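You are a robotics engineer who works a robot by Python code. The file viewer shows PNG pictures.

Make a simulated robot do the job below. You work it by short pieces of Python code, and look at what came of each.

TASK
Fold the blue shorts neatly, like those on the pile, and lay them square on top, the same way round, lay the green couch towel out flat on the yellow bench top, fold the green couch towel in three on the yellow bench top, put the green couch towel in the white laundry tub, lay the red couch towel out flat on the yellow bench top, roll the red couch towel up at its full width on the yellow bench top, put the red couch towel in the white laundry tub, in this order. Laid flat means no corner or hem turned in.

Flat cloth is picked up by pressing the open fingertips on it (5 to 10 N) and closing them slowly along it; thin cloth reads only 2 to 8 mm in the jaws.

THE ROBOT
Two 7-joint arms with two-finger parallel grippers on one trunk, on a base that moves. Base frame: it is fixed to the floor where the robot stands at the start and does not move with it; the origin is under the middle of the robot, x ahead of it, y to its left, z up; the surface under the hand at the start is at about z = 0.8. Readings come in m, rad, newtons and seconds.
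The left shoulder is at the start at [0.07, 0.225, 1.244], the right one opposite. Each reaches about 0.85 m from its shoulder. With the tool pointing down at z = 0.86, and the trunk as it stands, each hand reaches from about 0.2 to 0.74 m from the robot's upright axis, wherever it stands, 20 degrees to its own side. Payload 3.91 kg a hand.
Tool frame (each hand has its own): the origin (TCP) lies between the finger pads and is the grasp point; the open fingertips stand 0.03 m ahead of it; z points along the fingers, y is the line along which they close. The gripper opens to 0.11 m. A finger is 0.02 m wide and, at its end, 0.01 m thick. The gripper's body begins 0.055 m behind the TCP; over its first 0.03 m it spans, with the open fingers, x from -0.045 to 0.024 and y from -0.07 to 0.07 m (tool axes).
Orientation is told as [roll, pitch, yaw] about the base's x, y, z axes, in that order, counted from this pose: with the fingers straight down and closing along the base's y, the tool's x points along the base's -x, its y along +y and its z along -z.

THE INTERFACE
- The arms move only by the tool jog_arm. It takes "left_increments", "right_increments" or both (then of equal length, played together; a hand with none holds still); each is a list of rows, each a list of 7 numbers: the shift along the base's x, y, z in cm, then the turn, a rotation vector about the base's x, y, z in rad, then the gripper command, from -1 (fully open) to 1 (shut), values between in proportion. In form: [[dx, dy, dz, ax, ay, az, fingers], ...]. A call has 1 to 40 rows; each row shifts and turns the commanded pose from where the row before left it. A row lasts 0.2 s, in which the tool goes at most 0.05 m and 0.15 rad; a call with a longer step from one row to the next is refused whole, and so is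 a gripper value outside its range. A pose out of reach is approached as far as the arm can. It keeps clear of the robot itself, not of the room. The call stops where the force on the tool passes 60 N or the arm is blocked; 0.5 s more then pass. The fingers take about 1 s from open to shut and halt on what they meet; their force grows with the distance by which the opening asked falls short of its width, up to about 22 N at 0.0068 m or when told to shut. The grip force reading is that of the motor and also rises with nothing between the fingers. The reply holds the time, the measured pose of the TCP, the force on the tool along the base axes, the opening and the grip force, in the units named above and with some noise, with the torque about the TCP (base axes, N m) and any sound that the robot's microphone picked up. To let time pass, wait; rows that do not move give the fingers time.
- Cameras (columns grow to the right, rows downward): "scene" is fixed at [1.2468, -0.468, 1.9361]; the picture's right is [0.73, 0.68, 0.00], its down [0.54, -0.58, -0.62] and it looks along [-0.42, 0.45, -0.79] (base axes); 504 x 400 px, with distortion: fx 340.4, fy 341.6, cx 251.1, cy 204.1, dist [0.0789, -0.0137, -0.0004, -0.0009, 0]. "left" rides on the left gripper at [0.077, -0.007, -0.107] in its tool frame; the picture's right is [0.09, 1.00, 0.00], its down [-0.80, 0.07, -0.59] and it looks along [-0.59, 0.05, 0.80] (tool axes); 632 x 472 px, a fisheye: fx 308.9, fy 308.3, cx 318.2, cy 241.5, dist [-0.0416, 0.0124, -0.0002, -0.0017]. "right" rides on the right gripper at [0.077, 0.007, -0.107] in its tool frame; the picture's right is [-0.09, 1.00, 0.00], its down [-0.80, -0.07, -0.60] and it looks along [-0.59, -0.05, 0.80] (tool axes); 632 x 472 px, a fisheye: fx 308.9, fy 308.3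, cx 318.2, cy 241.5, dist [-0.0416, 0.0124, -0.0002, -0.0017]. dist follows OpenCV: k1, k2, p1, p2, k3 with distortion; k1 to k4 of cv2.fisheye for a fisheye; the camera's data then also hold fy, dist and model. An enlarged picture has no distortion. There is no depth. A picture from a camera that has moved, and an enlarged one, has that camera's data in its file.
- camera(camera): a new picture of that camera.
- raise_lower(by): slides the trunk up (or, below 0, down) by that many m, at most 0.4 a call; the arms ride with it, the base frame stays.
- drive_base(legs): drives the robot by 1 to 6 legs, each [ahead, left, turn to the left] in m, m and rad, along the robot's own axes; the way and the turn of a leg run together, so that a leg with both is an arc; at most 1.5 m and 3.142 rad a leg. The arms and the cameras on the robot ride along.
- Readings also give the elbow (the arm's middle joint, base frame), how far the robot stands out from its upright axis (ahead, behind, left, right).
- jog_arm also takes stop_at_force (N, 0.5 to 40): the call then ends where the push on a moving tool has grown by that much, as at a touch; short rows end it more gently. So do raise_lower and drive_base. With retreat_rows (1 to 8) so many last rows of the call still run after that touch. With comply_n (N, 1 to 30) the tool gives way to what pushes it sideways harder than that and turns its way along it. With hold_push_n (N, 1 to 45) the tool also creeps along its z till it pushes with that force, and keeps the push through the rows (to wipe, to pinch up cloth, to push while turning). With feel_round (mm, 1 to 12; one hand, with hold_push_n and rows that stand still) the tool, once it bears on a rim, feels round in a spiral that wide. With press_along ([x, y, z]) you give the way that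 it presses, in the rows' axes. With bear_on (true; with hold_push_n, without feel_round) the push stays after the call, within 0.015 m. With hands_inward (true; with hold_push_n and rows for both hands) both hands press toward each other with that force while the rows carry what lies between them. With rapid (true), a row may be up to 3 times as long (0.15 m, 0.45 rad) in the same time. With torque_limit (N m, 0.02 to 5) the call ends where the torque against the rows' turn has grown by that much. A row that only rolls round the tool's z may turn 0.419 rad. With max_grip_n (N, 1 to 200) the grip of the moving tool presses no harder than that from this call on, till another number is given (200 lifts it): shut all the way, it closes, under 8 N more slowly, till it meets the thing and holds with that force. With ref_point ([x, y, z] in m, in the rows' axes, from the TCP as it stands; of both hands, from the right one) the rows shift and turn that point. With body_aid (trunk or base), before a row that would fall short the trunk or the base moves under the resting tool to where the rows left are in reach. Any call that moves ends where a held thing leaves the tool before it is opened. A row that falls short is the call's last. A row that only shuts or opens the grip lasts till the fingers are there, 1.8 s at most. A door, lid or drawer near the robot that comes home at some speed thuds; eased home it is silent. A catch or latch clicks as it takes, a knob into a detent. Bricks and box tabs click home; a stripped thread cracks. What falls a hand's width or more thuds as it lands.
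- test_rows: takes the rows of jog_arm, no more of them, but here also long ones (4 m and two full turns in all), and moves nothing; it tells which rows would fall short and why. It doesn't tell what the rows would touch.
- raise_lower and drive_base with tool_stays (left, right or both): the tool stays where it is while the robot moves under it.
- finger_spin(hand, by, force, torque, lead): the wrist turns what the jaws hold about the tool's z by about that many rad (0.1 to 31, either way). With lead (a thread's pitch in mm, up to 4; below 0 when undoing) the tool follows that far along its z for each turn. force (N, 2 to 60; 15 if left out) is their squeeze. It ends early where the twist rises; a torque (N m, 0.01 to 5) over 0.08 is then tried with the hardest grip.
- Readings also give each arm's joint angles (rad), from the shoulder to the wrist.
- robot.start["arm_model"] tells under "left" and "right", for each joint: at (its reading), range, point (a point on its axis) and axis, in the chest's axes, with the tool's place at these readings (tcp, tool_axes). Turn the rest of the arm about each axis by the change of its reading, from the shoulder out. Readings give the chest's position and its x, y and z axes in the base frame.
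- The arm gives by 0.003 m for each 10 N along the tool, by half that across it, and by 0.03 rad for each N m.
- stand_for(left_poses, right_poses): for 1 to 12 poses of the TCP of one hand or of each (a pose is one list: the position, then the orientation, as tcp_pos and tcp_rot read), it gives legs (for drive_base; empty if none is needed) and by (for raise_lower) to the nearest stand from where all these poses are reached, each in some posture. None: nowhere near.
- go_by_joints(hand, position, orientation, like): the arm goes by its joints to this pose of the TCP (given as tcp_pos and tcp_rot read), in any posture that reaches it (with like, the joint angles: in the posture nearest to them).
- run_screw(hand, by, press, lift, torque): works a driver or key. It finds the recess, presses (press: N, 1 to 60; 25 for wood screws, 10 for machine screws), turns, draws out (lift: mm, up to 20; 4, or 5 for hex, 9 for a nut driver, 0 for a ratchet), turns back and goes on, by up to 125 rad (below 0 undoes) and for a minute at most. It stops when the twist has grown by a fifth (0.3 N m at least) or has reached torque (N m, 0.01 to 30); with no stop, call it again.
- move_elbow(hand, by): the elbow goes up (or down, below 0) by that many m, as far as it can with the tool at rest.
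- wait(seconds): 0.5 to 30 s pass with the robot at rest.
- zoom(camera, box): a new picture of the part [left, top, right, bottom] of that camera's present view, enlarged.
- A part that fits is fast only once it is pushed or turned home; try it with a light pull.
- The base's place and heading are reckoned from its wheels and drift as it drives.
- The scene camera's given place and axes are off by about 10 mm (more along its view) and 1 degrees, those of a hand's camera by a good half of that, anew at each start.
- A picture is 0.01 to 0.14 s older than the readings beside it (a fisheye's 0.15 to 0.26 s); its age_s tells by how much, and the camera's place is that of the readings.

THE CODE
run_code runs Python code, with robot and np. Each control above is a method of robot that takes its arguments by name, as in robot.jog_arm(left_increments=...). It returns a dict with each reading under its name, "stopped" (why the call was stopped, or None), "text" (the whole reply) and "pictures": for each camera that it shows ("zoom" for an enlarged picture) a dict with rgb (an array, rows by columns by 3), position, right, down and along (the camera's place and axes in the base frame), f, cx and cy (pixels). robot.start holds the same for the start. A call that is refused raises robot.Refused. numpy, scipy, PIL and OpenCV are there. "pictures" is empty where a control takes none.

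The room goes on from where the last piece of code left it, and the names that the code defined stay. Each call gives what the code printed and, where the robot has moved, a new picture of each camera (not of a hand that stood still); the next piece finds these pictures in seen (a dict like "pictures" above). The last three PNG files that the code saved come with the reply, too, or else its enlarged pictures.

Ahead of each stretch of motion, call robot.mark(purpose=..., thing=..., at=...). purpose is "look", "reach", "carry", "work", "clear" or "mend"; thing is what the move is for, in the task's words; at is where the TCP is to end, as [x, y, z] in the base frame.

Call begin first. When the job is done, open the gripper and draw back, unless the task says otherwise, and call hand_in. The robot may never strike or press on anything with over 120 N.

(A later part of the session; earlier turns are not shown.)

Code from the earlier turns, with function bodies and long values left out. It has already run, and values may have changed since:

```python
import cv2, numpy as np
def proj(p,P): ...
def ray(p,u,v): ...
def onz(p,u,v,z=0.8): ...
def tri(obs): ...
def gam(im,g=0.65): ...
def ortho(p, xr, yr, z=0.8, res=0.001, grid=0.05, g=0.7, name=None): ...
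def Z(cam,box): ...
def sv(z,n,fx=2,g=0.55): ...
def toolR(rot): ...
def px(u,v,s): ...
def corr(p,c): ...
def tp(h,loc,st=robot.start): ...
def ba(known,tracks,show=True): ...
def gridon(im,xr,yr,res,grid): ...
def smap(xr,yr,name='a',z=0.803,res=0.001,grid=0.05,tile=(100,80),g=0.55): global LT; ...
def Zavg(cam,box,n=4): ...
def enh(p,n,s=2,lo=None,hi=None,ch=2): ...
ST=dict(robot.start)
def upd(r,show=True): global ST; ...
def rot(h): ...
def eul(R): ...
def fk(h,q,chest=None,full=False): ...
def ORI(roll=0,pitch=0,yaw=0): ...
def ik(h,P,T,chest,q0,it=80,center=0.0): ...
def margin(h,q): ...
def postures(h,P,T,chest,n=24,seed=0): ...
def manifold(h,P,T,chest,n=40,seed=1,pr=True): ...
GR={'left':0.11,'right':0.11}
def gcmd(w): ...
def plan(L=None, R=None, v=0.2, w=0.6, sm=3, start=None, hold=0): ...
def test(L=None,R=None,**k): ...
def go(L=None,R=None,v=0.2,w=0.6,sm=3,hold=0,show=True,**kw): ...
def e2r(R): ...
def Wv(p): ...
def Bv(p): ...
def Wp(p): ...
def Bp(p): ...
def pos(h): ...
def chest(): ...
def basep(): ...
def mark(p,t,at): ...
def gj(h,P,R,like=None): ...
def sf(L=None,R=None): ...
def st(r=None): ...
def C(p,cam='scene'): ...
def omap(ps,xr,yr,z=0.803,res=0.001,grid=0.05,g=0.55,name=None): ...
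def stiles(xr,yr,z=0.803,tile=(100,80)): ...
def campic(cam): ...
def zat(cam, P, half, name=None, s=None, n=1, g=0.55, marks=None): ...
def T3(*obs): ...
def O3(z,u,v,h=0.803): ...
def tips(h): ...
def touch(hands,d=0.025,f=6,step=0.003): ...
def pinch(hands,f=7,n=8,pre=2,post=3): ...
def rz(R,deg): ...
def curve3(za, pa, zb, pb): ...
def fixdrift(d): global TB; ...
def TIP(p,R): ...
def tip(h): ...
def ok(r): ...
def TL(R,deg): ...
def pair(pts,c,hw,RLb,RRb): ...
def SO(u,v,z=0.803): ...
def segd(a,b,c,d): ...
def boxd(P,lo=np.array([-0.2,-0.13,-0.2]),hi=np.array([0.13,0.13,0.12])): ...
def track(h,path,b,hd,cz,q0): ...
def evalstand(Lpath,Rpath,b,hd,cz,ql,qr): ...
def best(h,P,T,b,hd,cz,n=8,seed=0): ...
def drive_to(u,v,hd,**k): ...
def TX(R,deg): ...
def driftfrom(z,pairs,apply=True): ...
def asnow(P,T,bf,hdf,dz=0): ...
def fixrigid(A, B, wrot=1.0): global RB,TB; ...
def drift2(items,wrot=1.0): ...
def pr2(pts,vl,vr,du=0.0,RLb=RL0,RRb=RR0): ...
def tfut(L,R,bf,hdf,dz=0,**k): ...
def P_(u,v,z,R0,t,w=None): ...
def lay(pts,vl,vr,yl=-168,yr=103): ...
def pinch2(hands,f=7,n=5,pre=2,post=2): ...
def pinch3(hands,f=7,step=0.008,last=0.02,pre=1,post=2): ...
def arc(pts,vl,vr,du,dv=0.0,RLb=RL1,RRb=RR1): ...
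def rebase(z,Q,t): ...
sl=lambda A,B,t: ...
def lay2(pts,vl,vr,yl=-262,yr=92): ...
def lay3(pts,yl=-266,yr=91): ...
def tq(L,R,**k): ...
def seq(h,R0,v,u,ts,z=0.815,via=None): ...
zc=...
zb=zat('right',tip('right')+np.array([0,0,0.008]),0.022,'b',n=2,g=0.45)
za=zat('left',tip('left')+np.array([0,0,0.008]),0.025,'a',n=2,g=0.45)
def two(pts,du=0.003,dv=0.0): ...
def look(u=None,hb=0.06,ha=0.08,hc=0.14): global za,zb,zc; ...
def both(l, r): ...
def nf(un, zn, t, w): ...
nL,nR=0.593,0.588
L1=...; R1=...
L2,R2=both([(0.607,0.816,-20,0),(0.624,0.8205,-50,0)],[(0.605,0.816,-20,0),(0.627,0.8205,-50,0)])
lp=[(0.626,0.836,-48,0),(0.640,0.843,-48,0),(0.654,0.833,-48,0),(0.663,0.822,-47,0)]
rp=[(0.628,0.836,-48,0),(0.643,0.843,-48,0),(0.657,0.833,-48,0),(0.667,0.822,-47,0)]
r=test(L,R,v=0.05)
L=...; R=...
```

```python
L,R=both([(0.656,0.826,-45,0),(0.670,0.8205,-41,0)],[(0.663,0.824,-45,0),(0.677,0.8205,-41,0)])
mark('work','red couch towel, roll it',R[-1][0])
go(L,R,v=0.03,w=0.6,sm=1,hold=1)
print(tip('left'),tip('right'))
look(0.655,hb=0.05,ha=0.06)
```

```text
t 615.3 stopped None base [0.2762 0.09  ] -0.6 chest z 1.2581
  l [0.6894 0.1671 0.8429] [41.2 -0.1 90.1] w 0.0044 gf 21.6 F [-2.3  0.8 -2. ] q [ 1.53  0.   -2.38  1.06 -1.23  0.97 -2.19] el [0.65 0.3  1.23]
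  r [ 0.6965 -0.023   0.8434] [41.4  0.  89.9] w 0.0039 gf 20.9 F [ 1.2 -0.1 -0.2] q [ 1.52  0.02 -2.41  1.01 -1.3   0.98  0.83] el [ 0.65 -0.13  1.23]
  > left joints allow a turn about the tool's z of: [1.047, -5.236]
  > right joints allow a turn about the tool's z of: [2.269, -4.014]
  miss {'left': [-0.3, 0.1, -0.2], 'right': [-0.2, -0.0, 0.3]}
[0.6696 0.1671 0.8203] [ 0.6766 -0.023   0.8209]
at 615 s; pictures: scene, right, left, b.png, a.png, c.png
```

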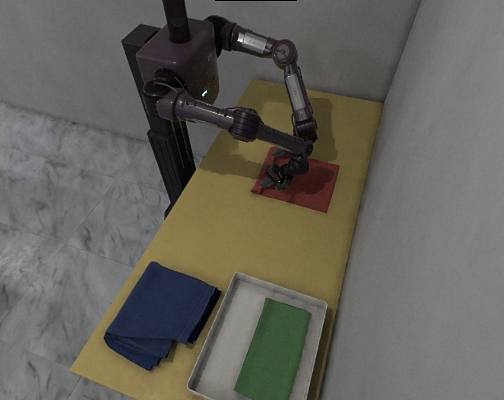

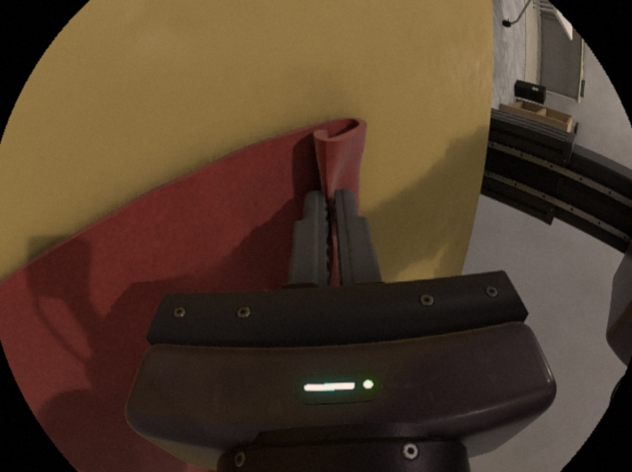

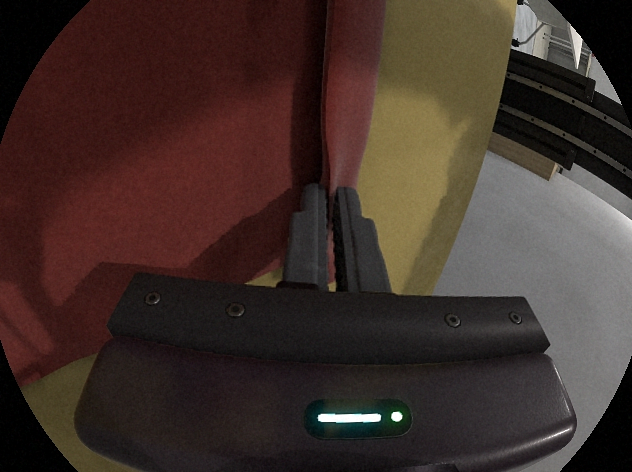

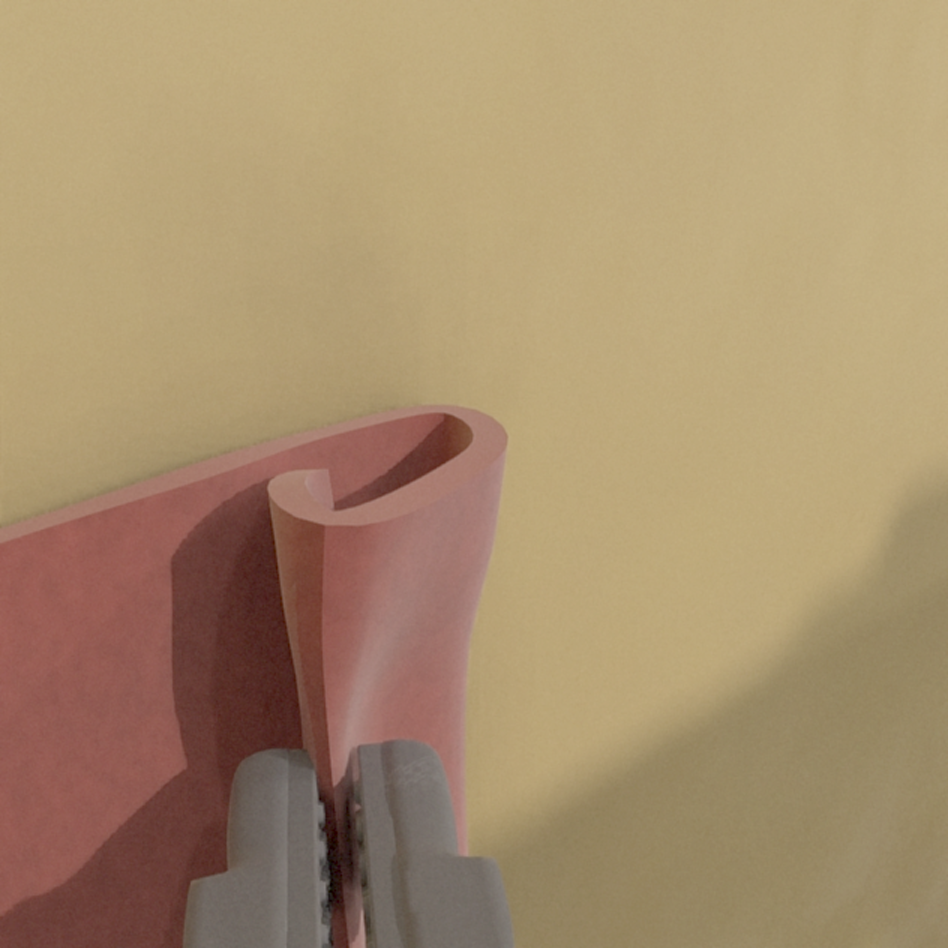

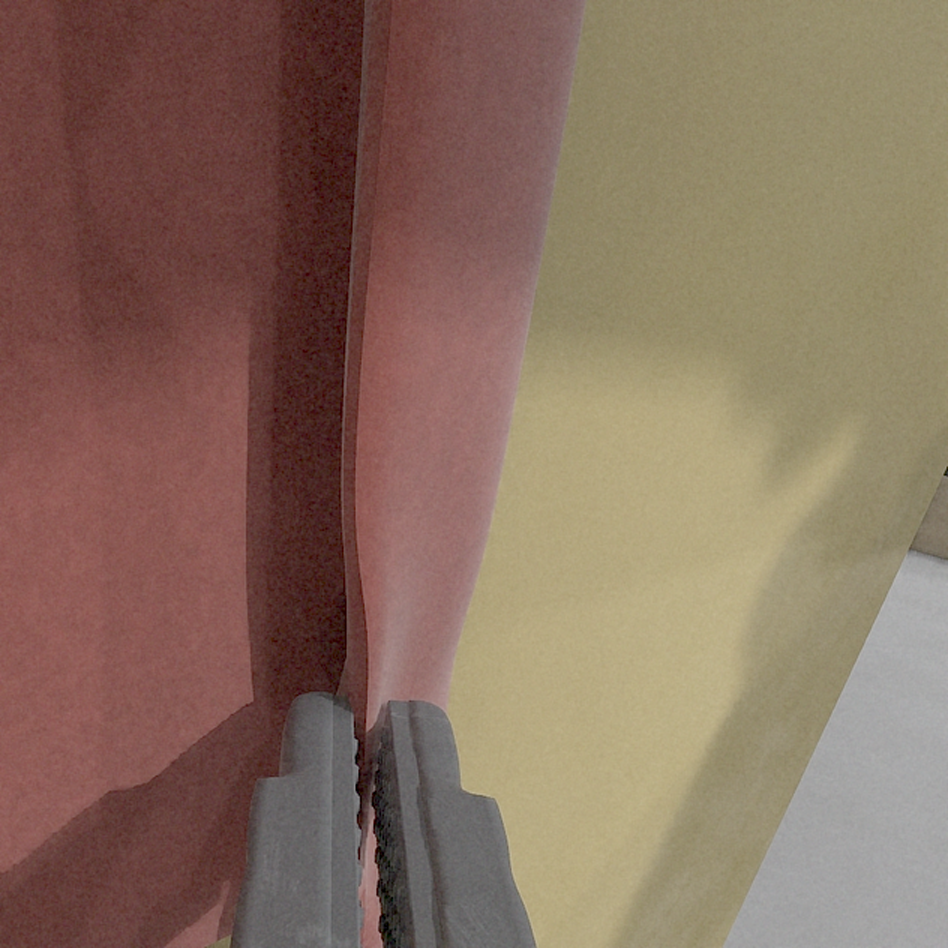

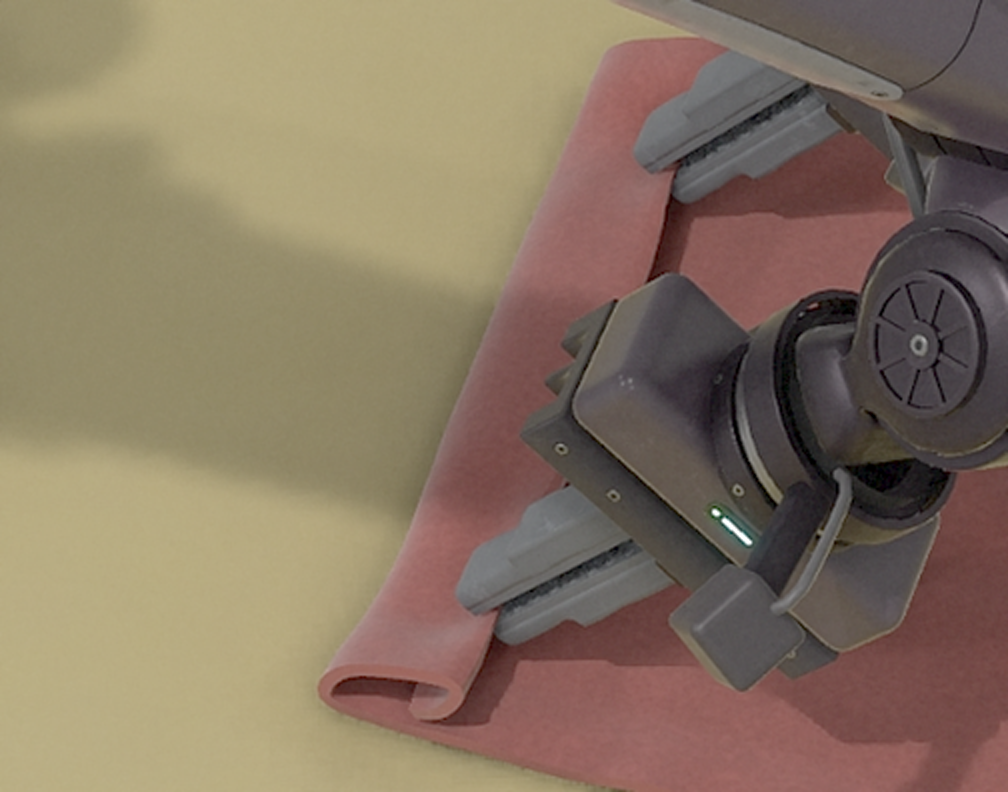

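```python
def ff(uf,zf,t,w):
    a=np.radians(t); return (uf-w/2*np.cos(a),zf-w/2*np.sin(a),t,w)
def sh(p,d): return [(q[0]+d,)+tuple(q[1:]) for q in p]
p=[ff(0.685,0.8155,-41,0.02),ff(0.694,0.8145,-34,0.045),ff(0.696,0.812,-20,0.074),ff(0.695,0.808,0,0.078)]
L,R=both(sh(p,-0.004),p)
mark('work','red couch towel, roll it',R[-1][0])
go(L[:1],R[:1],v=0.03,hold=1,show=False)
go(L[1:],R[1:],v=0.04,w=0.45,sm=1,hold=1)
print(tip('left'),tip('right'))
look(0.655,hb=0.05,ha=0.06)
```

```text
t 619.4 stopped None base [0.2762 0.09  ] -0.6 chest z 1.2593
  l [0.6523 0.167  0.8377] [ 0.3 -0.2 89.6] w 0.0788 gf 0.0 F [ 1.  -1.  -0.3] q [ 1.63  0.36 -2.2   1.9  -0.98 -0.13 -1.66] el [0.64 0.4  1.26]
  r [ 0.6557 -0.0232  0.8368] [ 0.2 -0.1 89.8] w 0.0783 gf 0.1 F [-0.2  0.3 -0.5] q [ 1.62  0.46 -2.2   1.91 -0.98 -0.15  1.38] el [ 0.62 -0.26  1.26]
  > left joints allow a turn about the tool's z of: [1.571, -4.887]
  > right joints allow a turn about the tool's z of: [1.745, -4.538]
  miss {'left': [0.3, 0.0, -0.3], 'right': [-0.3, -0.2, -1.2]}
[0.6522 0.1671 0.8077] [ 0.6556 -0.0231  0.8068]
at 619 s; pictures: scene, right, left, b.png, a.png, c.png
```

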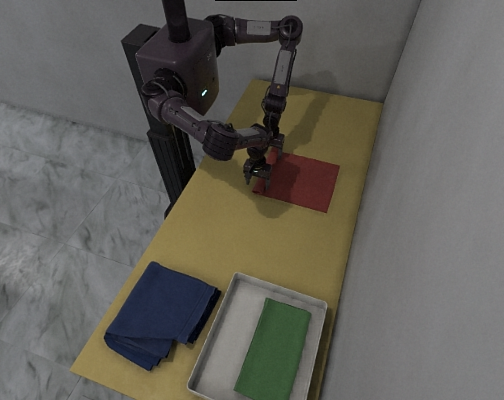

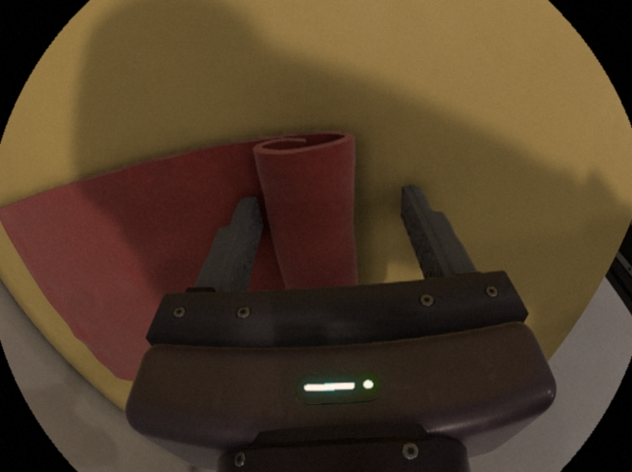

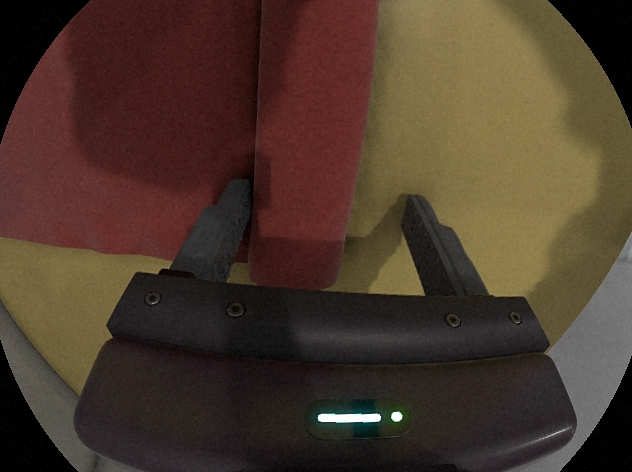

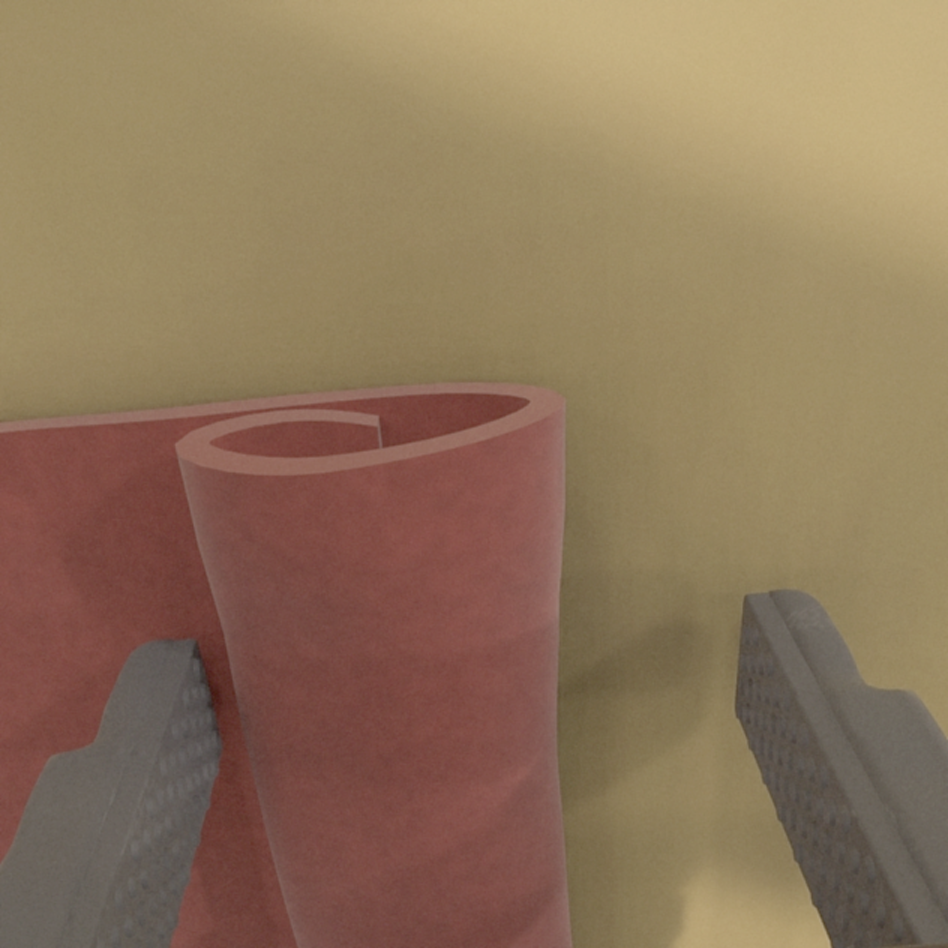

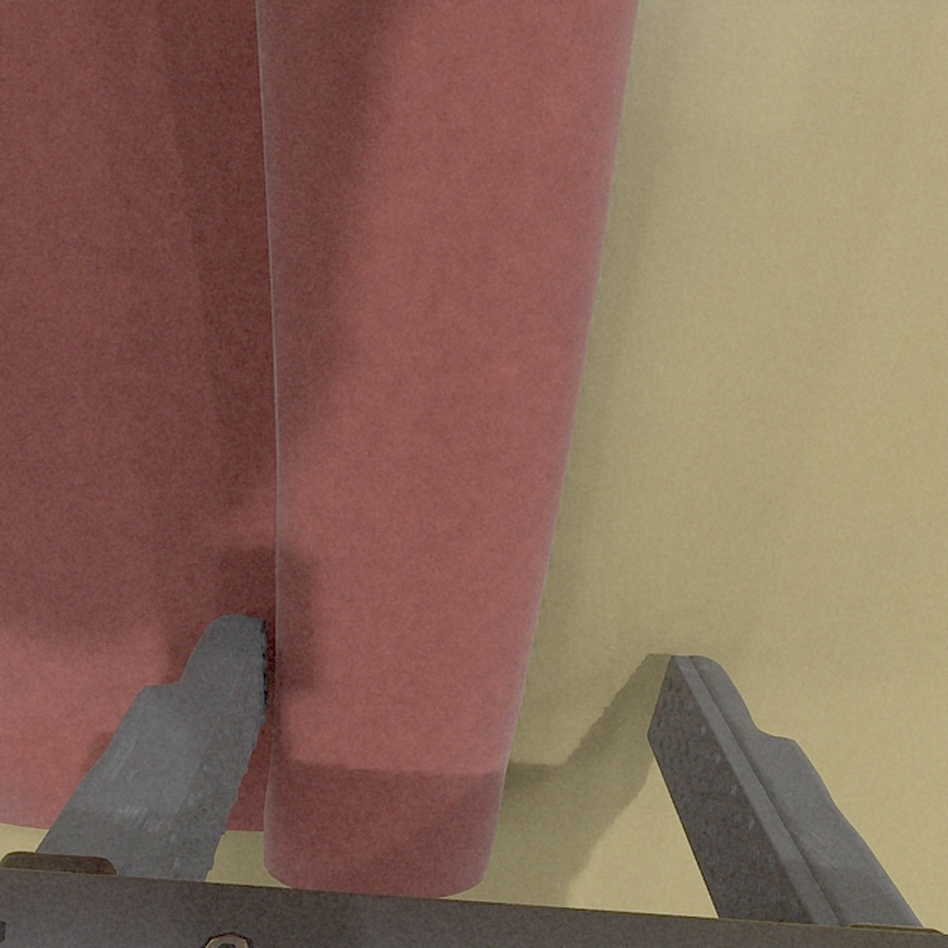

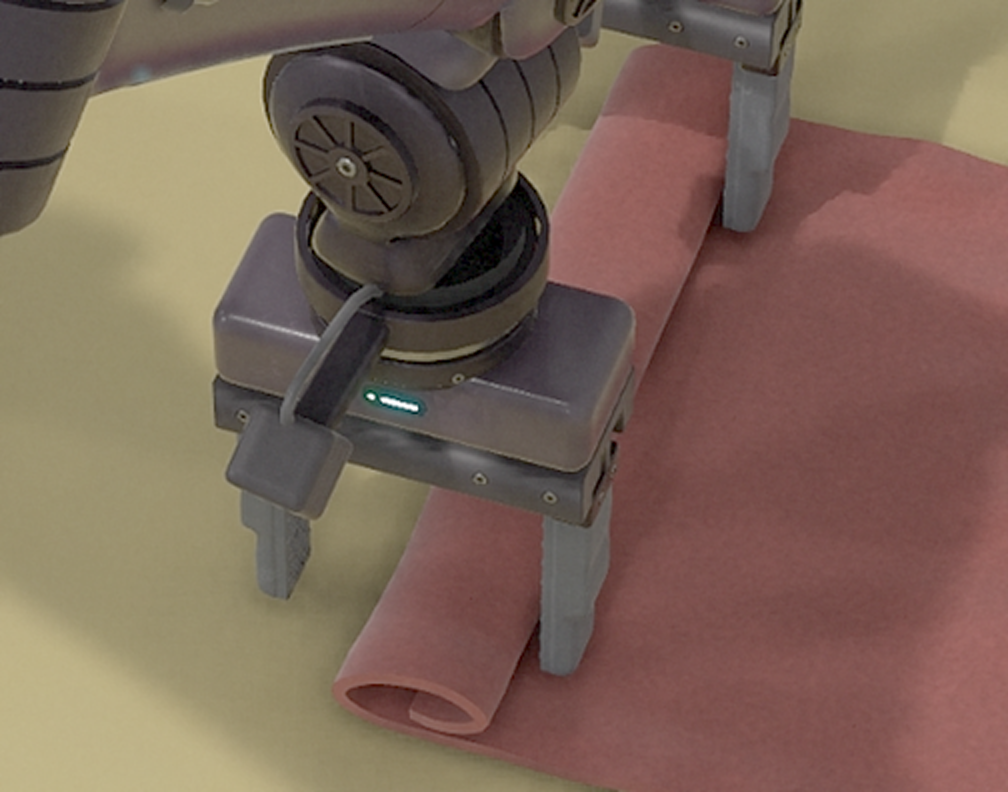

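```python
nR=O3(zb,557,690,0.812)[0]; nL=O3(za,530,670,0.812)[0]; print(nL,nR,O3(za,277,670,0.818),O3(zb,238,690,0.818))
L,R=both([nf(nL-0.001,0.808,0,0.05),nf(nL+0.001,0.808,0,0.018)],[nf(nR-0.001,0.808,0,0.052),nf(nR+0.001,0.808,0,0.018)])
mark('work','red couch towel, roll it',R[-1][0])
go(L,R,v=0.02,sm=1,hold=2)
print(tip('left'),tip('right'))
look(0.65,hb=0.05,ha=0.06)
```

```text
0.6390018567830972 0.6434796440158632 [0.6867 0.1615 0.818 ] [ 0.6872 -0.0316  0.818 ]
t 621.2 stopped None base [0.2762 0.09  ] -0.6 chest z 1.2593
  l [0.6486 0.167  0.8388] [ 0.1  0.  89.9] w 0.0169 gf 3.2 F [ 1.6 -0.4 -0.2] q [ 1.63  0.37 -2.19  1.91 -0.98 -0.14 -1.65] el [0.64 0.4  1.26]
  r [ 0.6534 -0.0233  0.8381] [ 0.   0.  89.9] w 0.0161 gf 2.5 F [0.3 1.3 0.6] q [ 1.62  0.47 -2.19  1.92 -0.99 -0.16  1.39] el [ 0.62 -0.26  1.26]
  > left_mean force: [1.62, 0.47, -0.33]
  > right_mean force: [-0.34, 1.24, 0.68]
  > left joints allow a turn about the tool's z of: [1.571, -4.887]
  > right joints allow a turn about the tool's z of: [1.745, -4.538]
  miss {'left': [-0.4, -0.0, 0.8], 'right': [-0.0, -0.3, 0.1]}
[0.6486 0.167  0.8088] [ 0.6534 -0.0233  0.8081]
at 621 s; pictures: scene, right, left, b.png, a.png, c.png
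```

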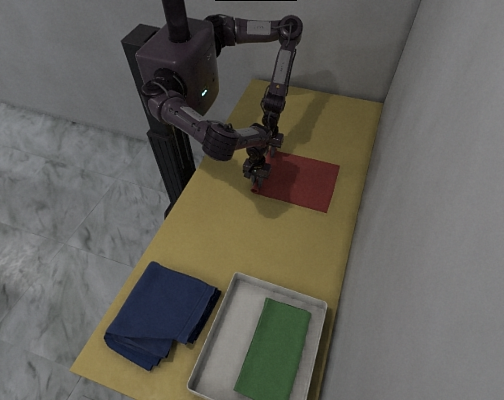

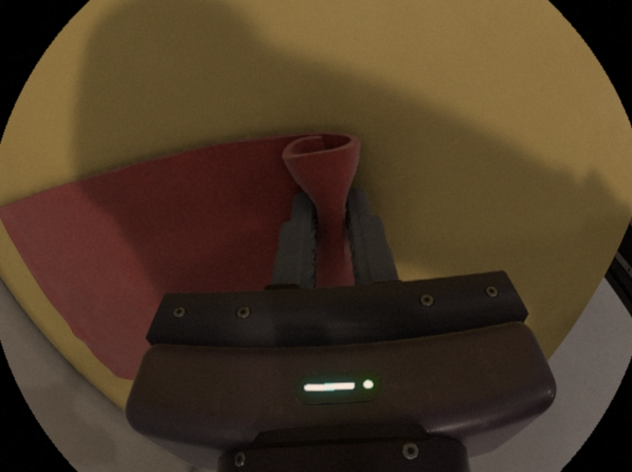

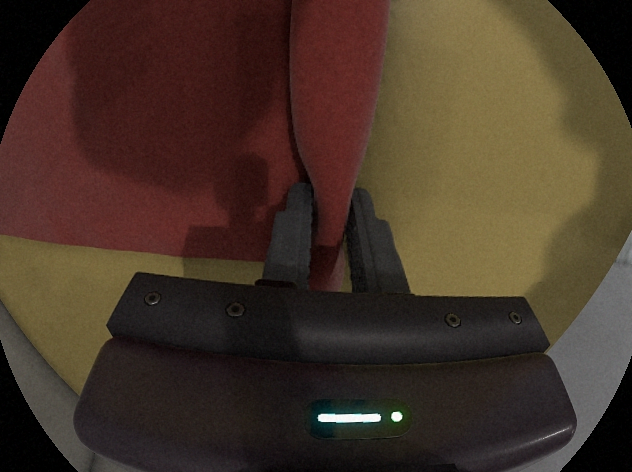

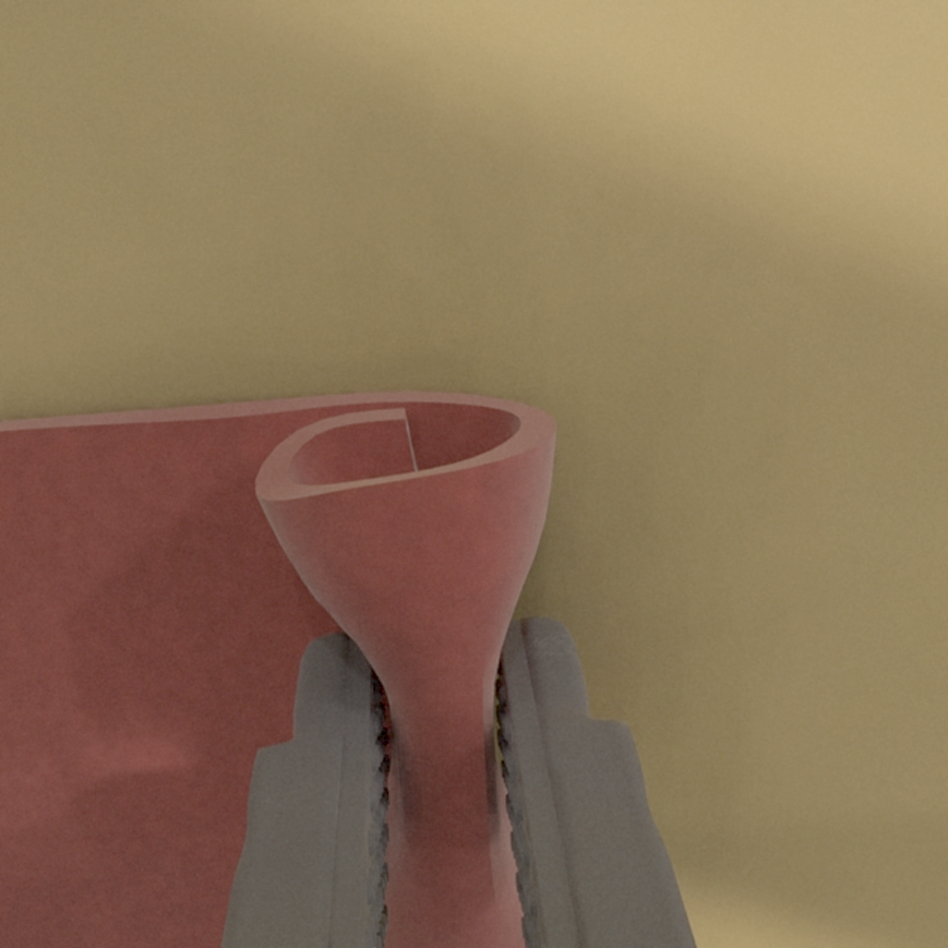

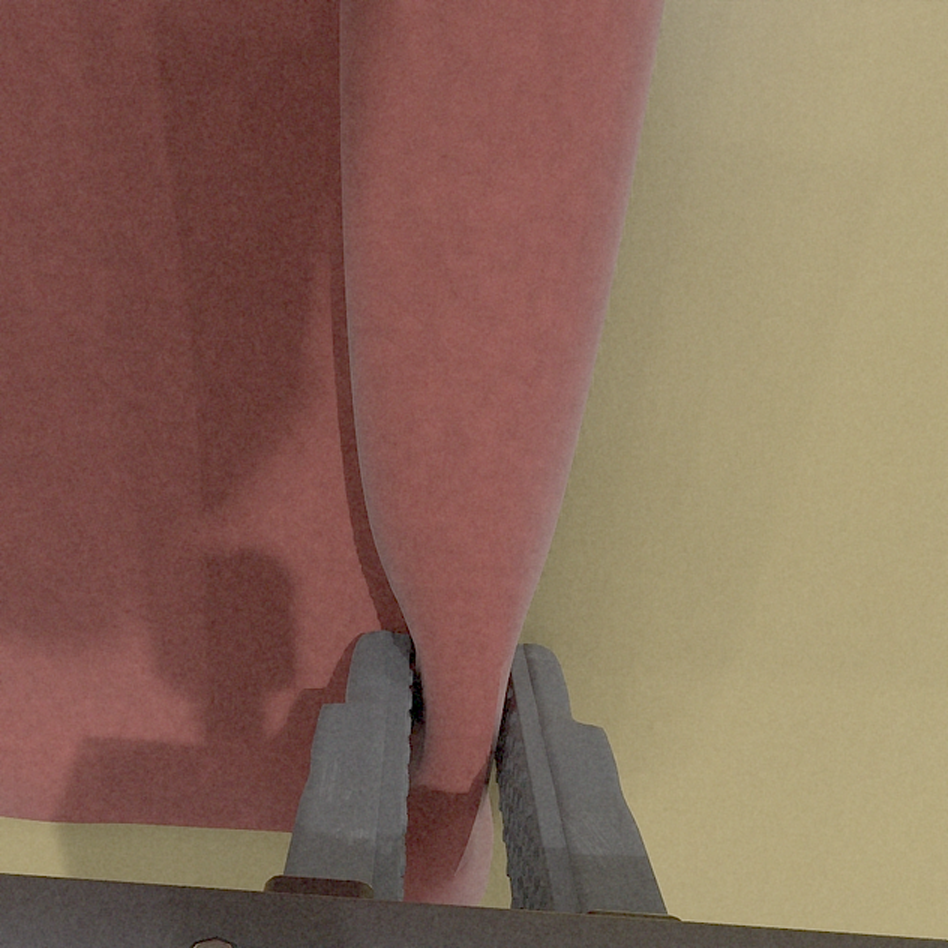

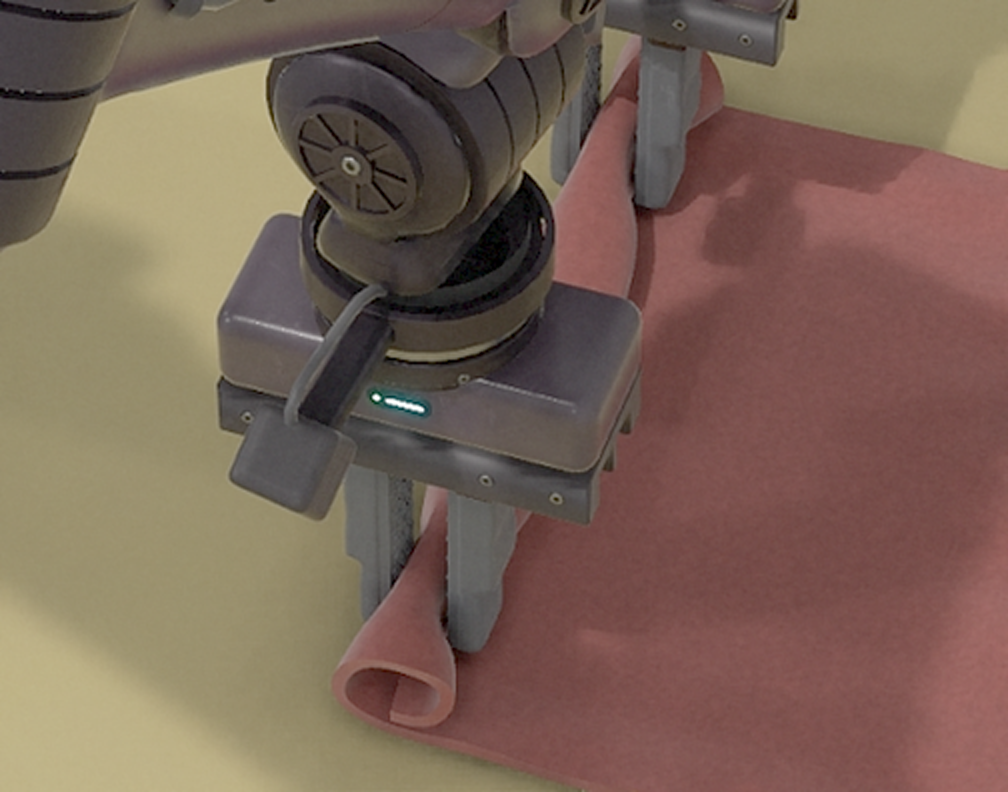

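```python
L,R=both([(0.643,0.813,-20,0.015),(0.636,0.8235,-52,0.015)],[(0.646,0.813,-20,0.015),(0.638,0.8235,-52,0.015)])
mark('work','red couch towel, roll it',R[-1][0])
go(L,R,v=0.06,w=0.6,hold=1)
print(tip('left'),tip('right'))
look(0.645,hb=0.05,ha=0.06)
```

```text
t 622.9 stopped stopped in row 7 (left hand): the held thing left the tool; the commanded pose is now the measured one base [0.2762 0.09  ] -0.6 chest z 1.2599
  l [0.6569 0.1673 0.8403] [35.5 -0.2 90.3] w 0.0153 gf 0.1 F [-2.   1.3 -0.8] q [ 1.54  0.18 -2.21  1.35 -1.18  0.67 -2.01] el [0.65 0.35 1.24]
  r [ 0.6599 -0.0229  0.8417] [35.7  0.3 90. ] w 0.0151 gf 0.0 F [ 0.3  2.1 -3.8] q [ 1.54  0.23 -2.21  1.35 -1.23  0.65  1.04] el [ 0.64 -0.19  1.24]
  > left joints allow a turn about the tool's z of: [1.222, -5.061]
  > right joints allow a turn about the tool's z of: [2.094, -4.189]
  > stopped in row 7 (left hand): the held thing left the tool; the commanded pose is now the measured one
  miss {'left': [-2.7, 0.3, -1.7], 'right': [-1.7, 0.1, -0.3]}
[0.6395 0.1673 0.8159] [ 0.6424 -0.023   0.8173]
at 623 s; pictures: scene, right, left, b.png, a.png, c.png
```

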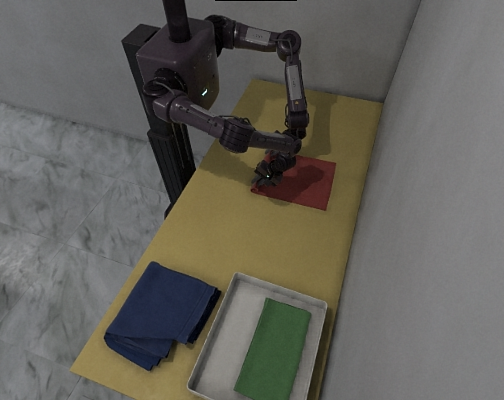

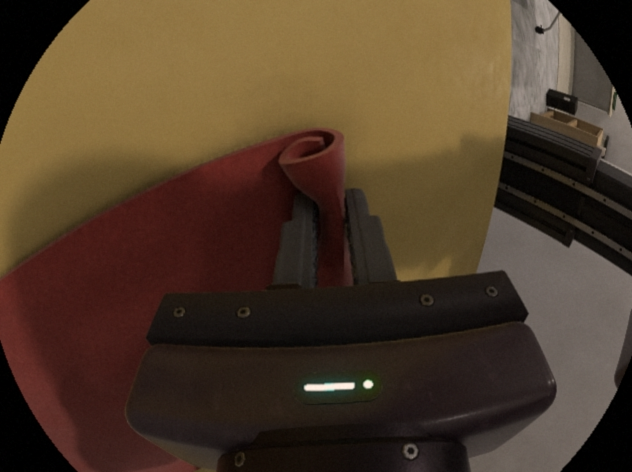

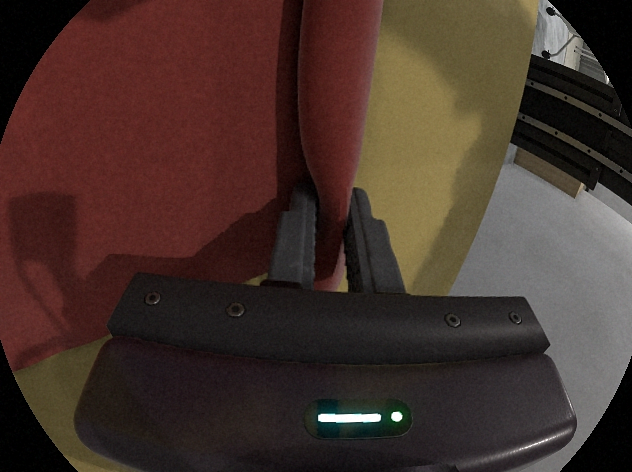

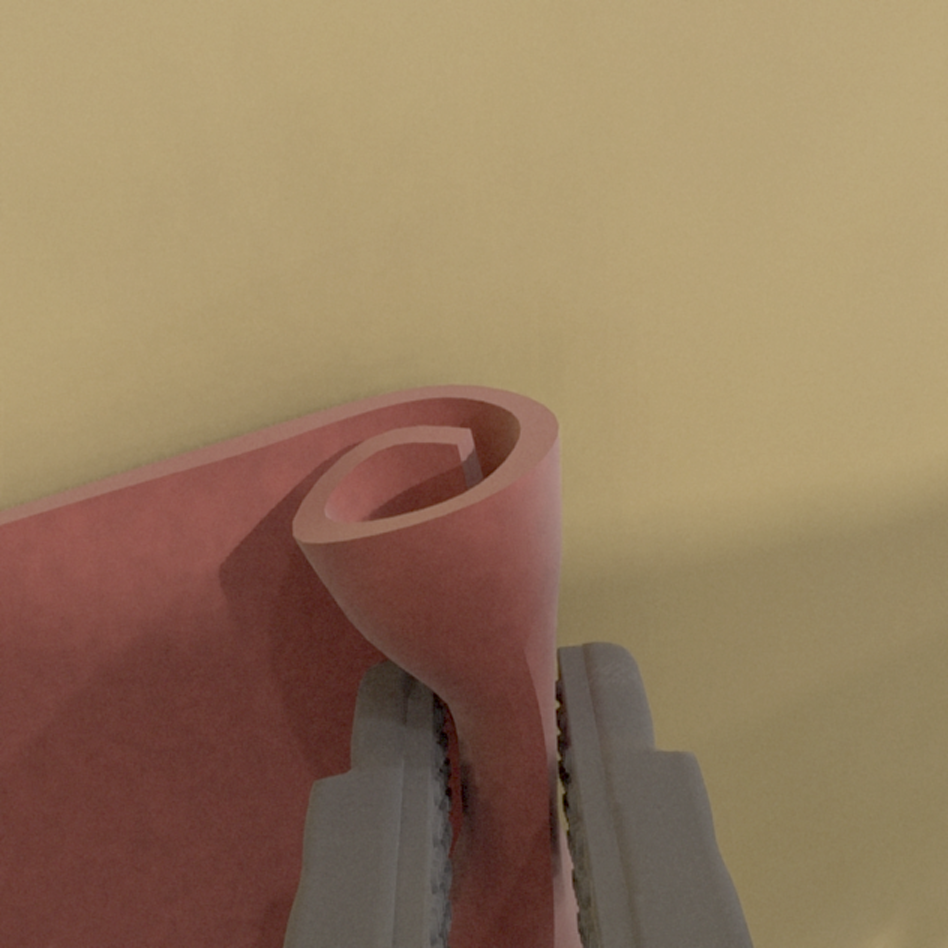

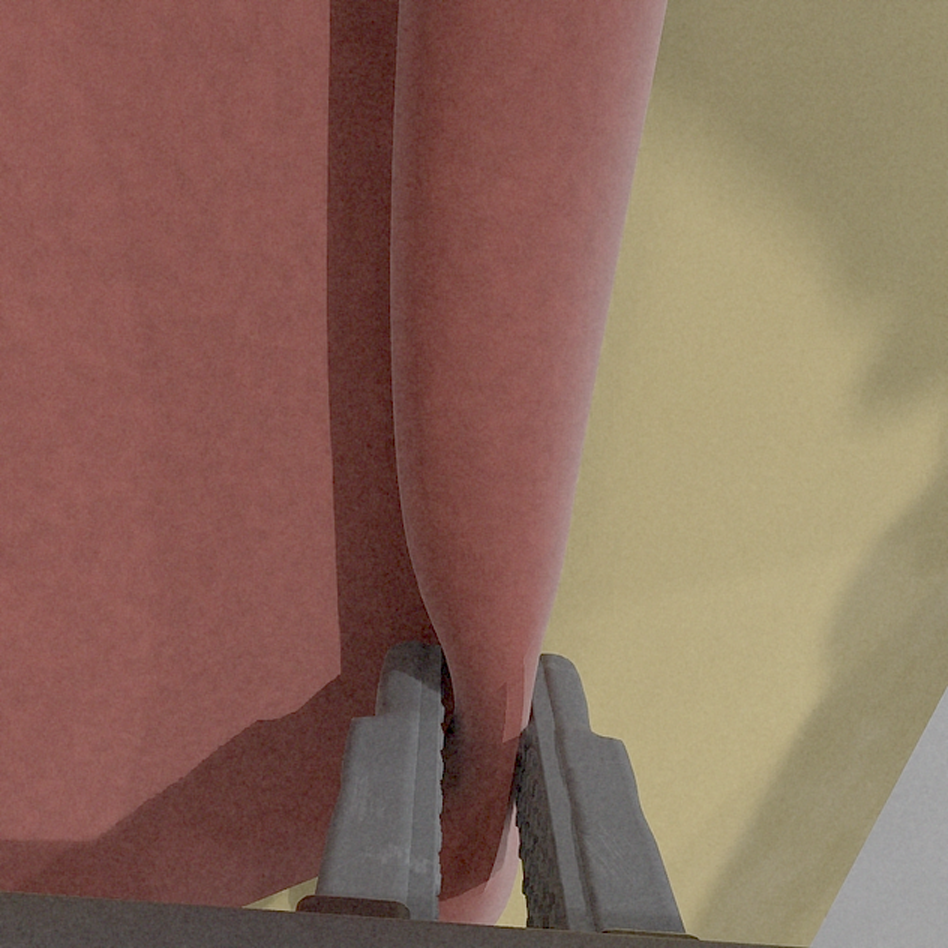

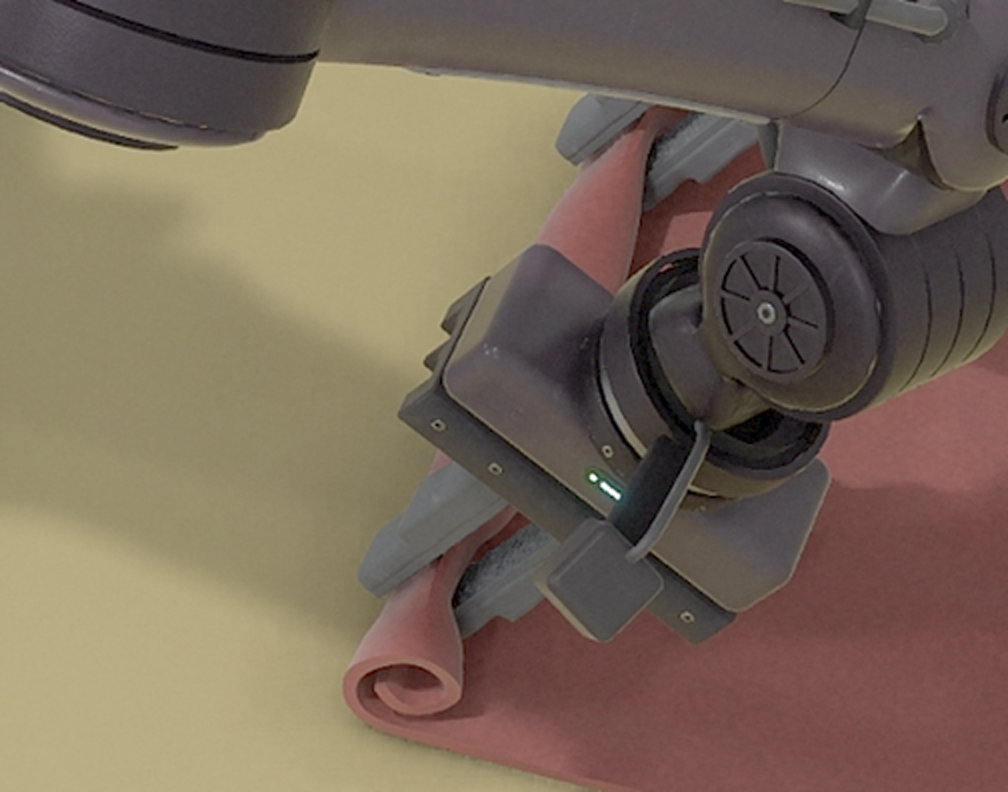

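```python
GR['left']=GR['right']=0.015
L,R=both([(0.637,0.8235,-52,0.015)],[(0.638,0.8235,-52,0.015)])
mark('work','red couch towel, roll it',R[-1][0])
go(L,R,v=0.06,w=0.6,show=False); print(ST['stopped'])
p=[nf(0.634,0.8365,-50,0.026),nf(0.650,0.832,-38,0.03),nf(0.672,0.828,-26,0.032),nf(0.693,0.826,-20,0.034)]
L,R=both(p,p)
go(L[:1],R[:1],v=0.03,hold=1,show=False); print(ST['stopped'])
go(L[1:],R[1:],v=0.05,w=0.6,hold=1)
look(0.675,hb=0.055,ha=0.06)
```

```text
stopped in row 5 (left hand): the arm was blocked (arm near the other arm); the commanded pose is now the measured one
None
t 628.6 stopped None base [0.2762 0.09  ] -0.6 chest z 1.2603
  l [0.7179 0.1674 0.8493] [20.2  0.2 89.6] w 0.0343 gf 0.1 F [-1.1  0.4 -1.9] q [ 1.6   0.22 -2.18  1.38 -1.11  0.46 -1.99] el [0.65 0.36 1.26]
  r [ 0.7189 -0.0237  0.8483] [20.2 -0.1 90. ] w 0.033 gf 0.1 F [ 0.7  1.7 -1. ] q [ 1.63  0.26 -2.23  1.4  -1.09  0.47  1.11] el [ 0.64 -0.2   1.26]
  > left joints allow a turn about the tool's z of: [1.222, -5.061]
  > right joints allow a turn about the tool's z of: [2.094, -4.363]
  > stops so far: 1
  miss {'left': [-1.4, 0.4, 0.9], 'right': [-0.4, -0.7, -0.1]}
at 629 s; pictures: scene, right, left, b.png, a.png, c.png
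```

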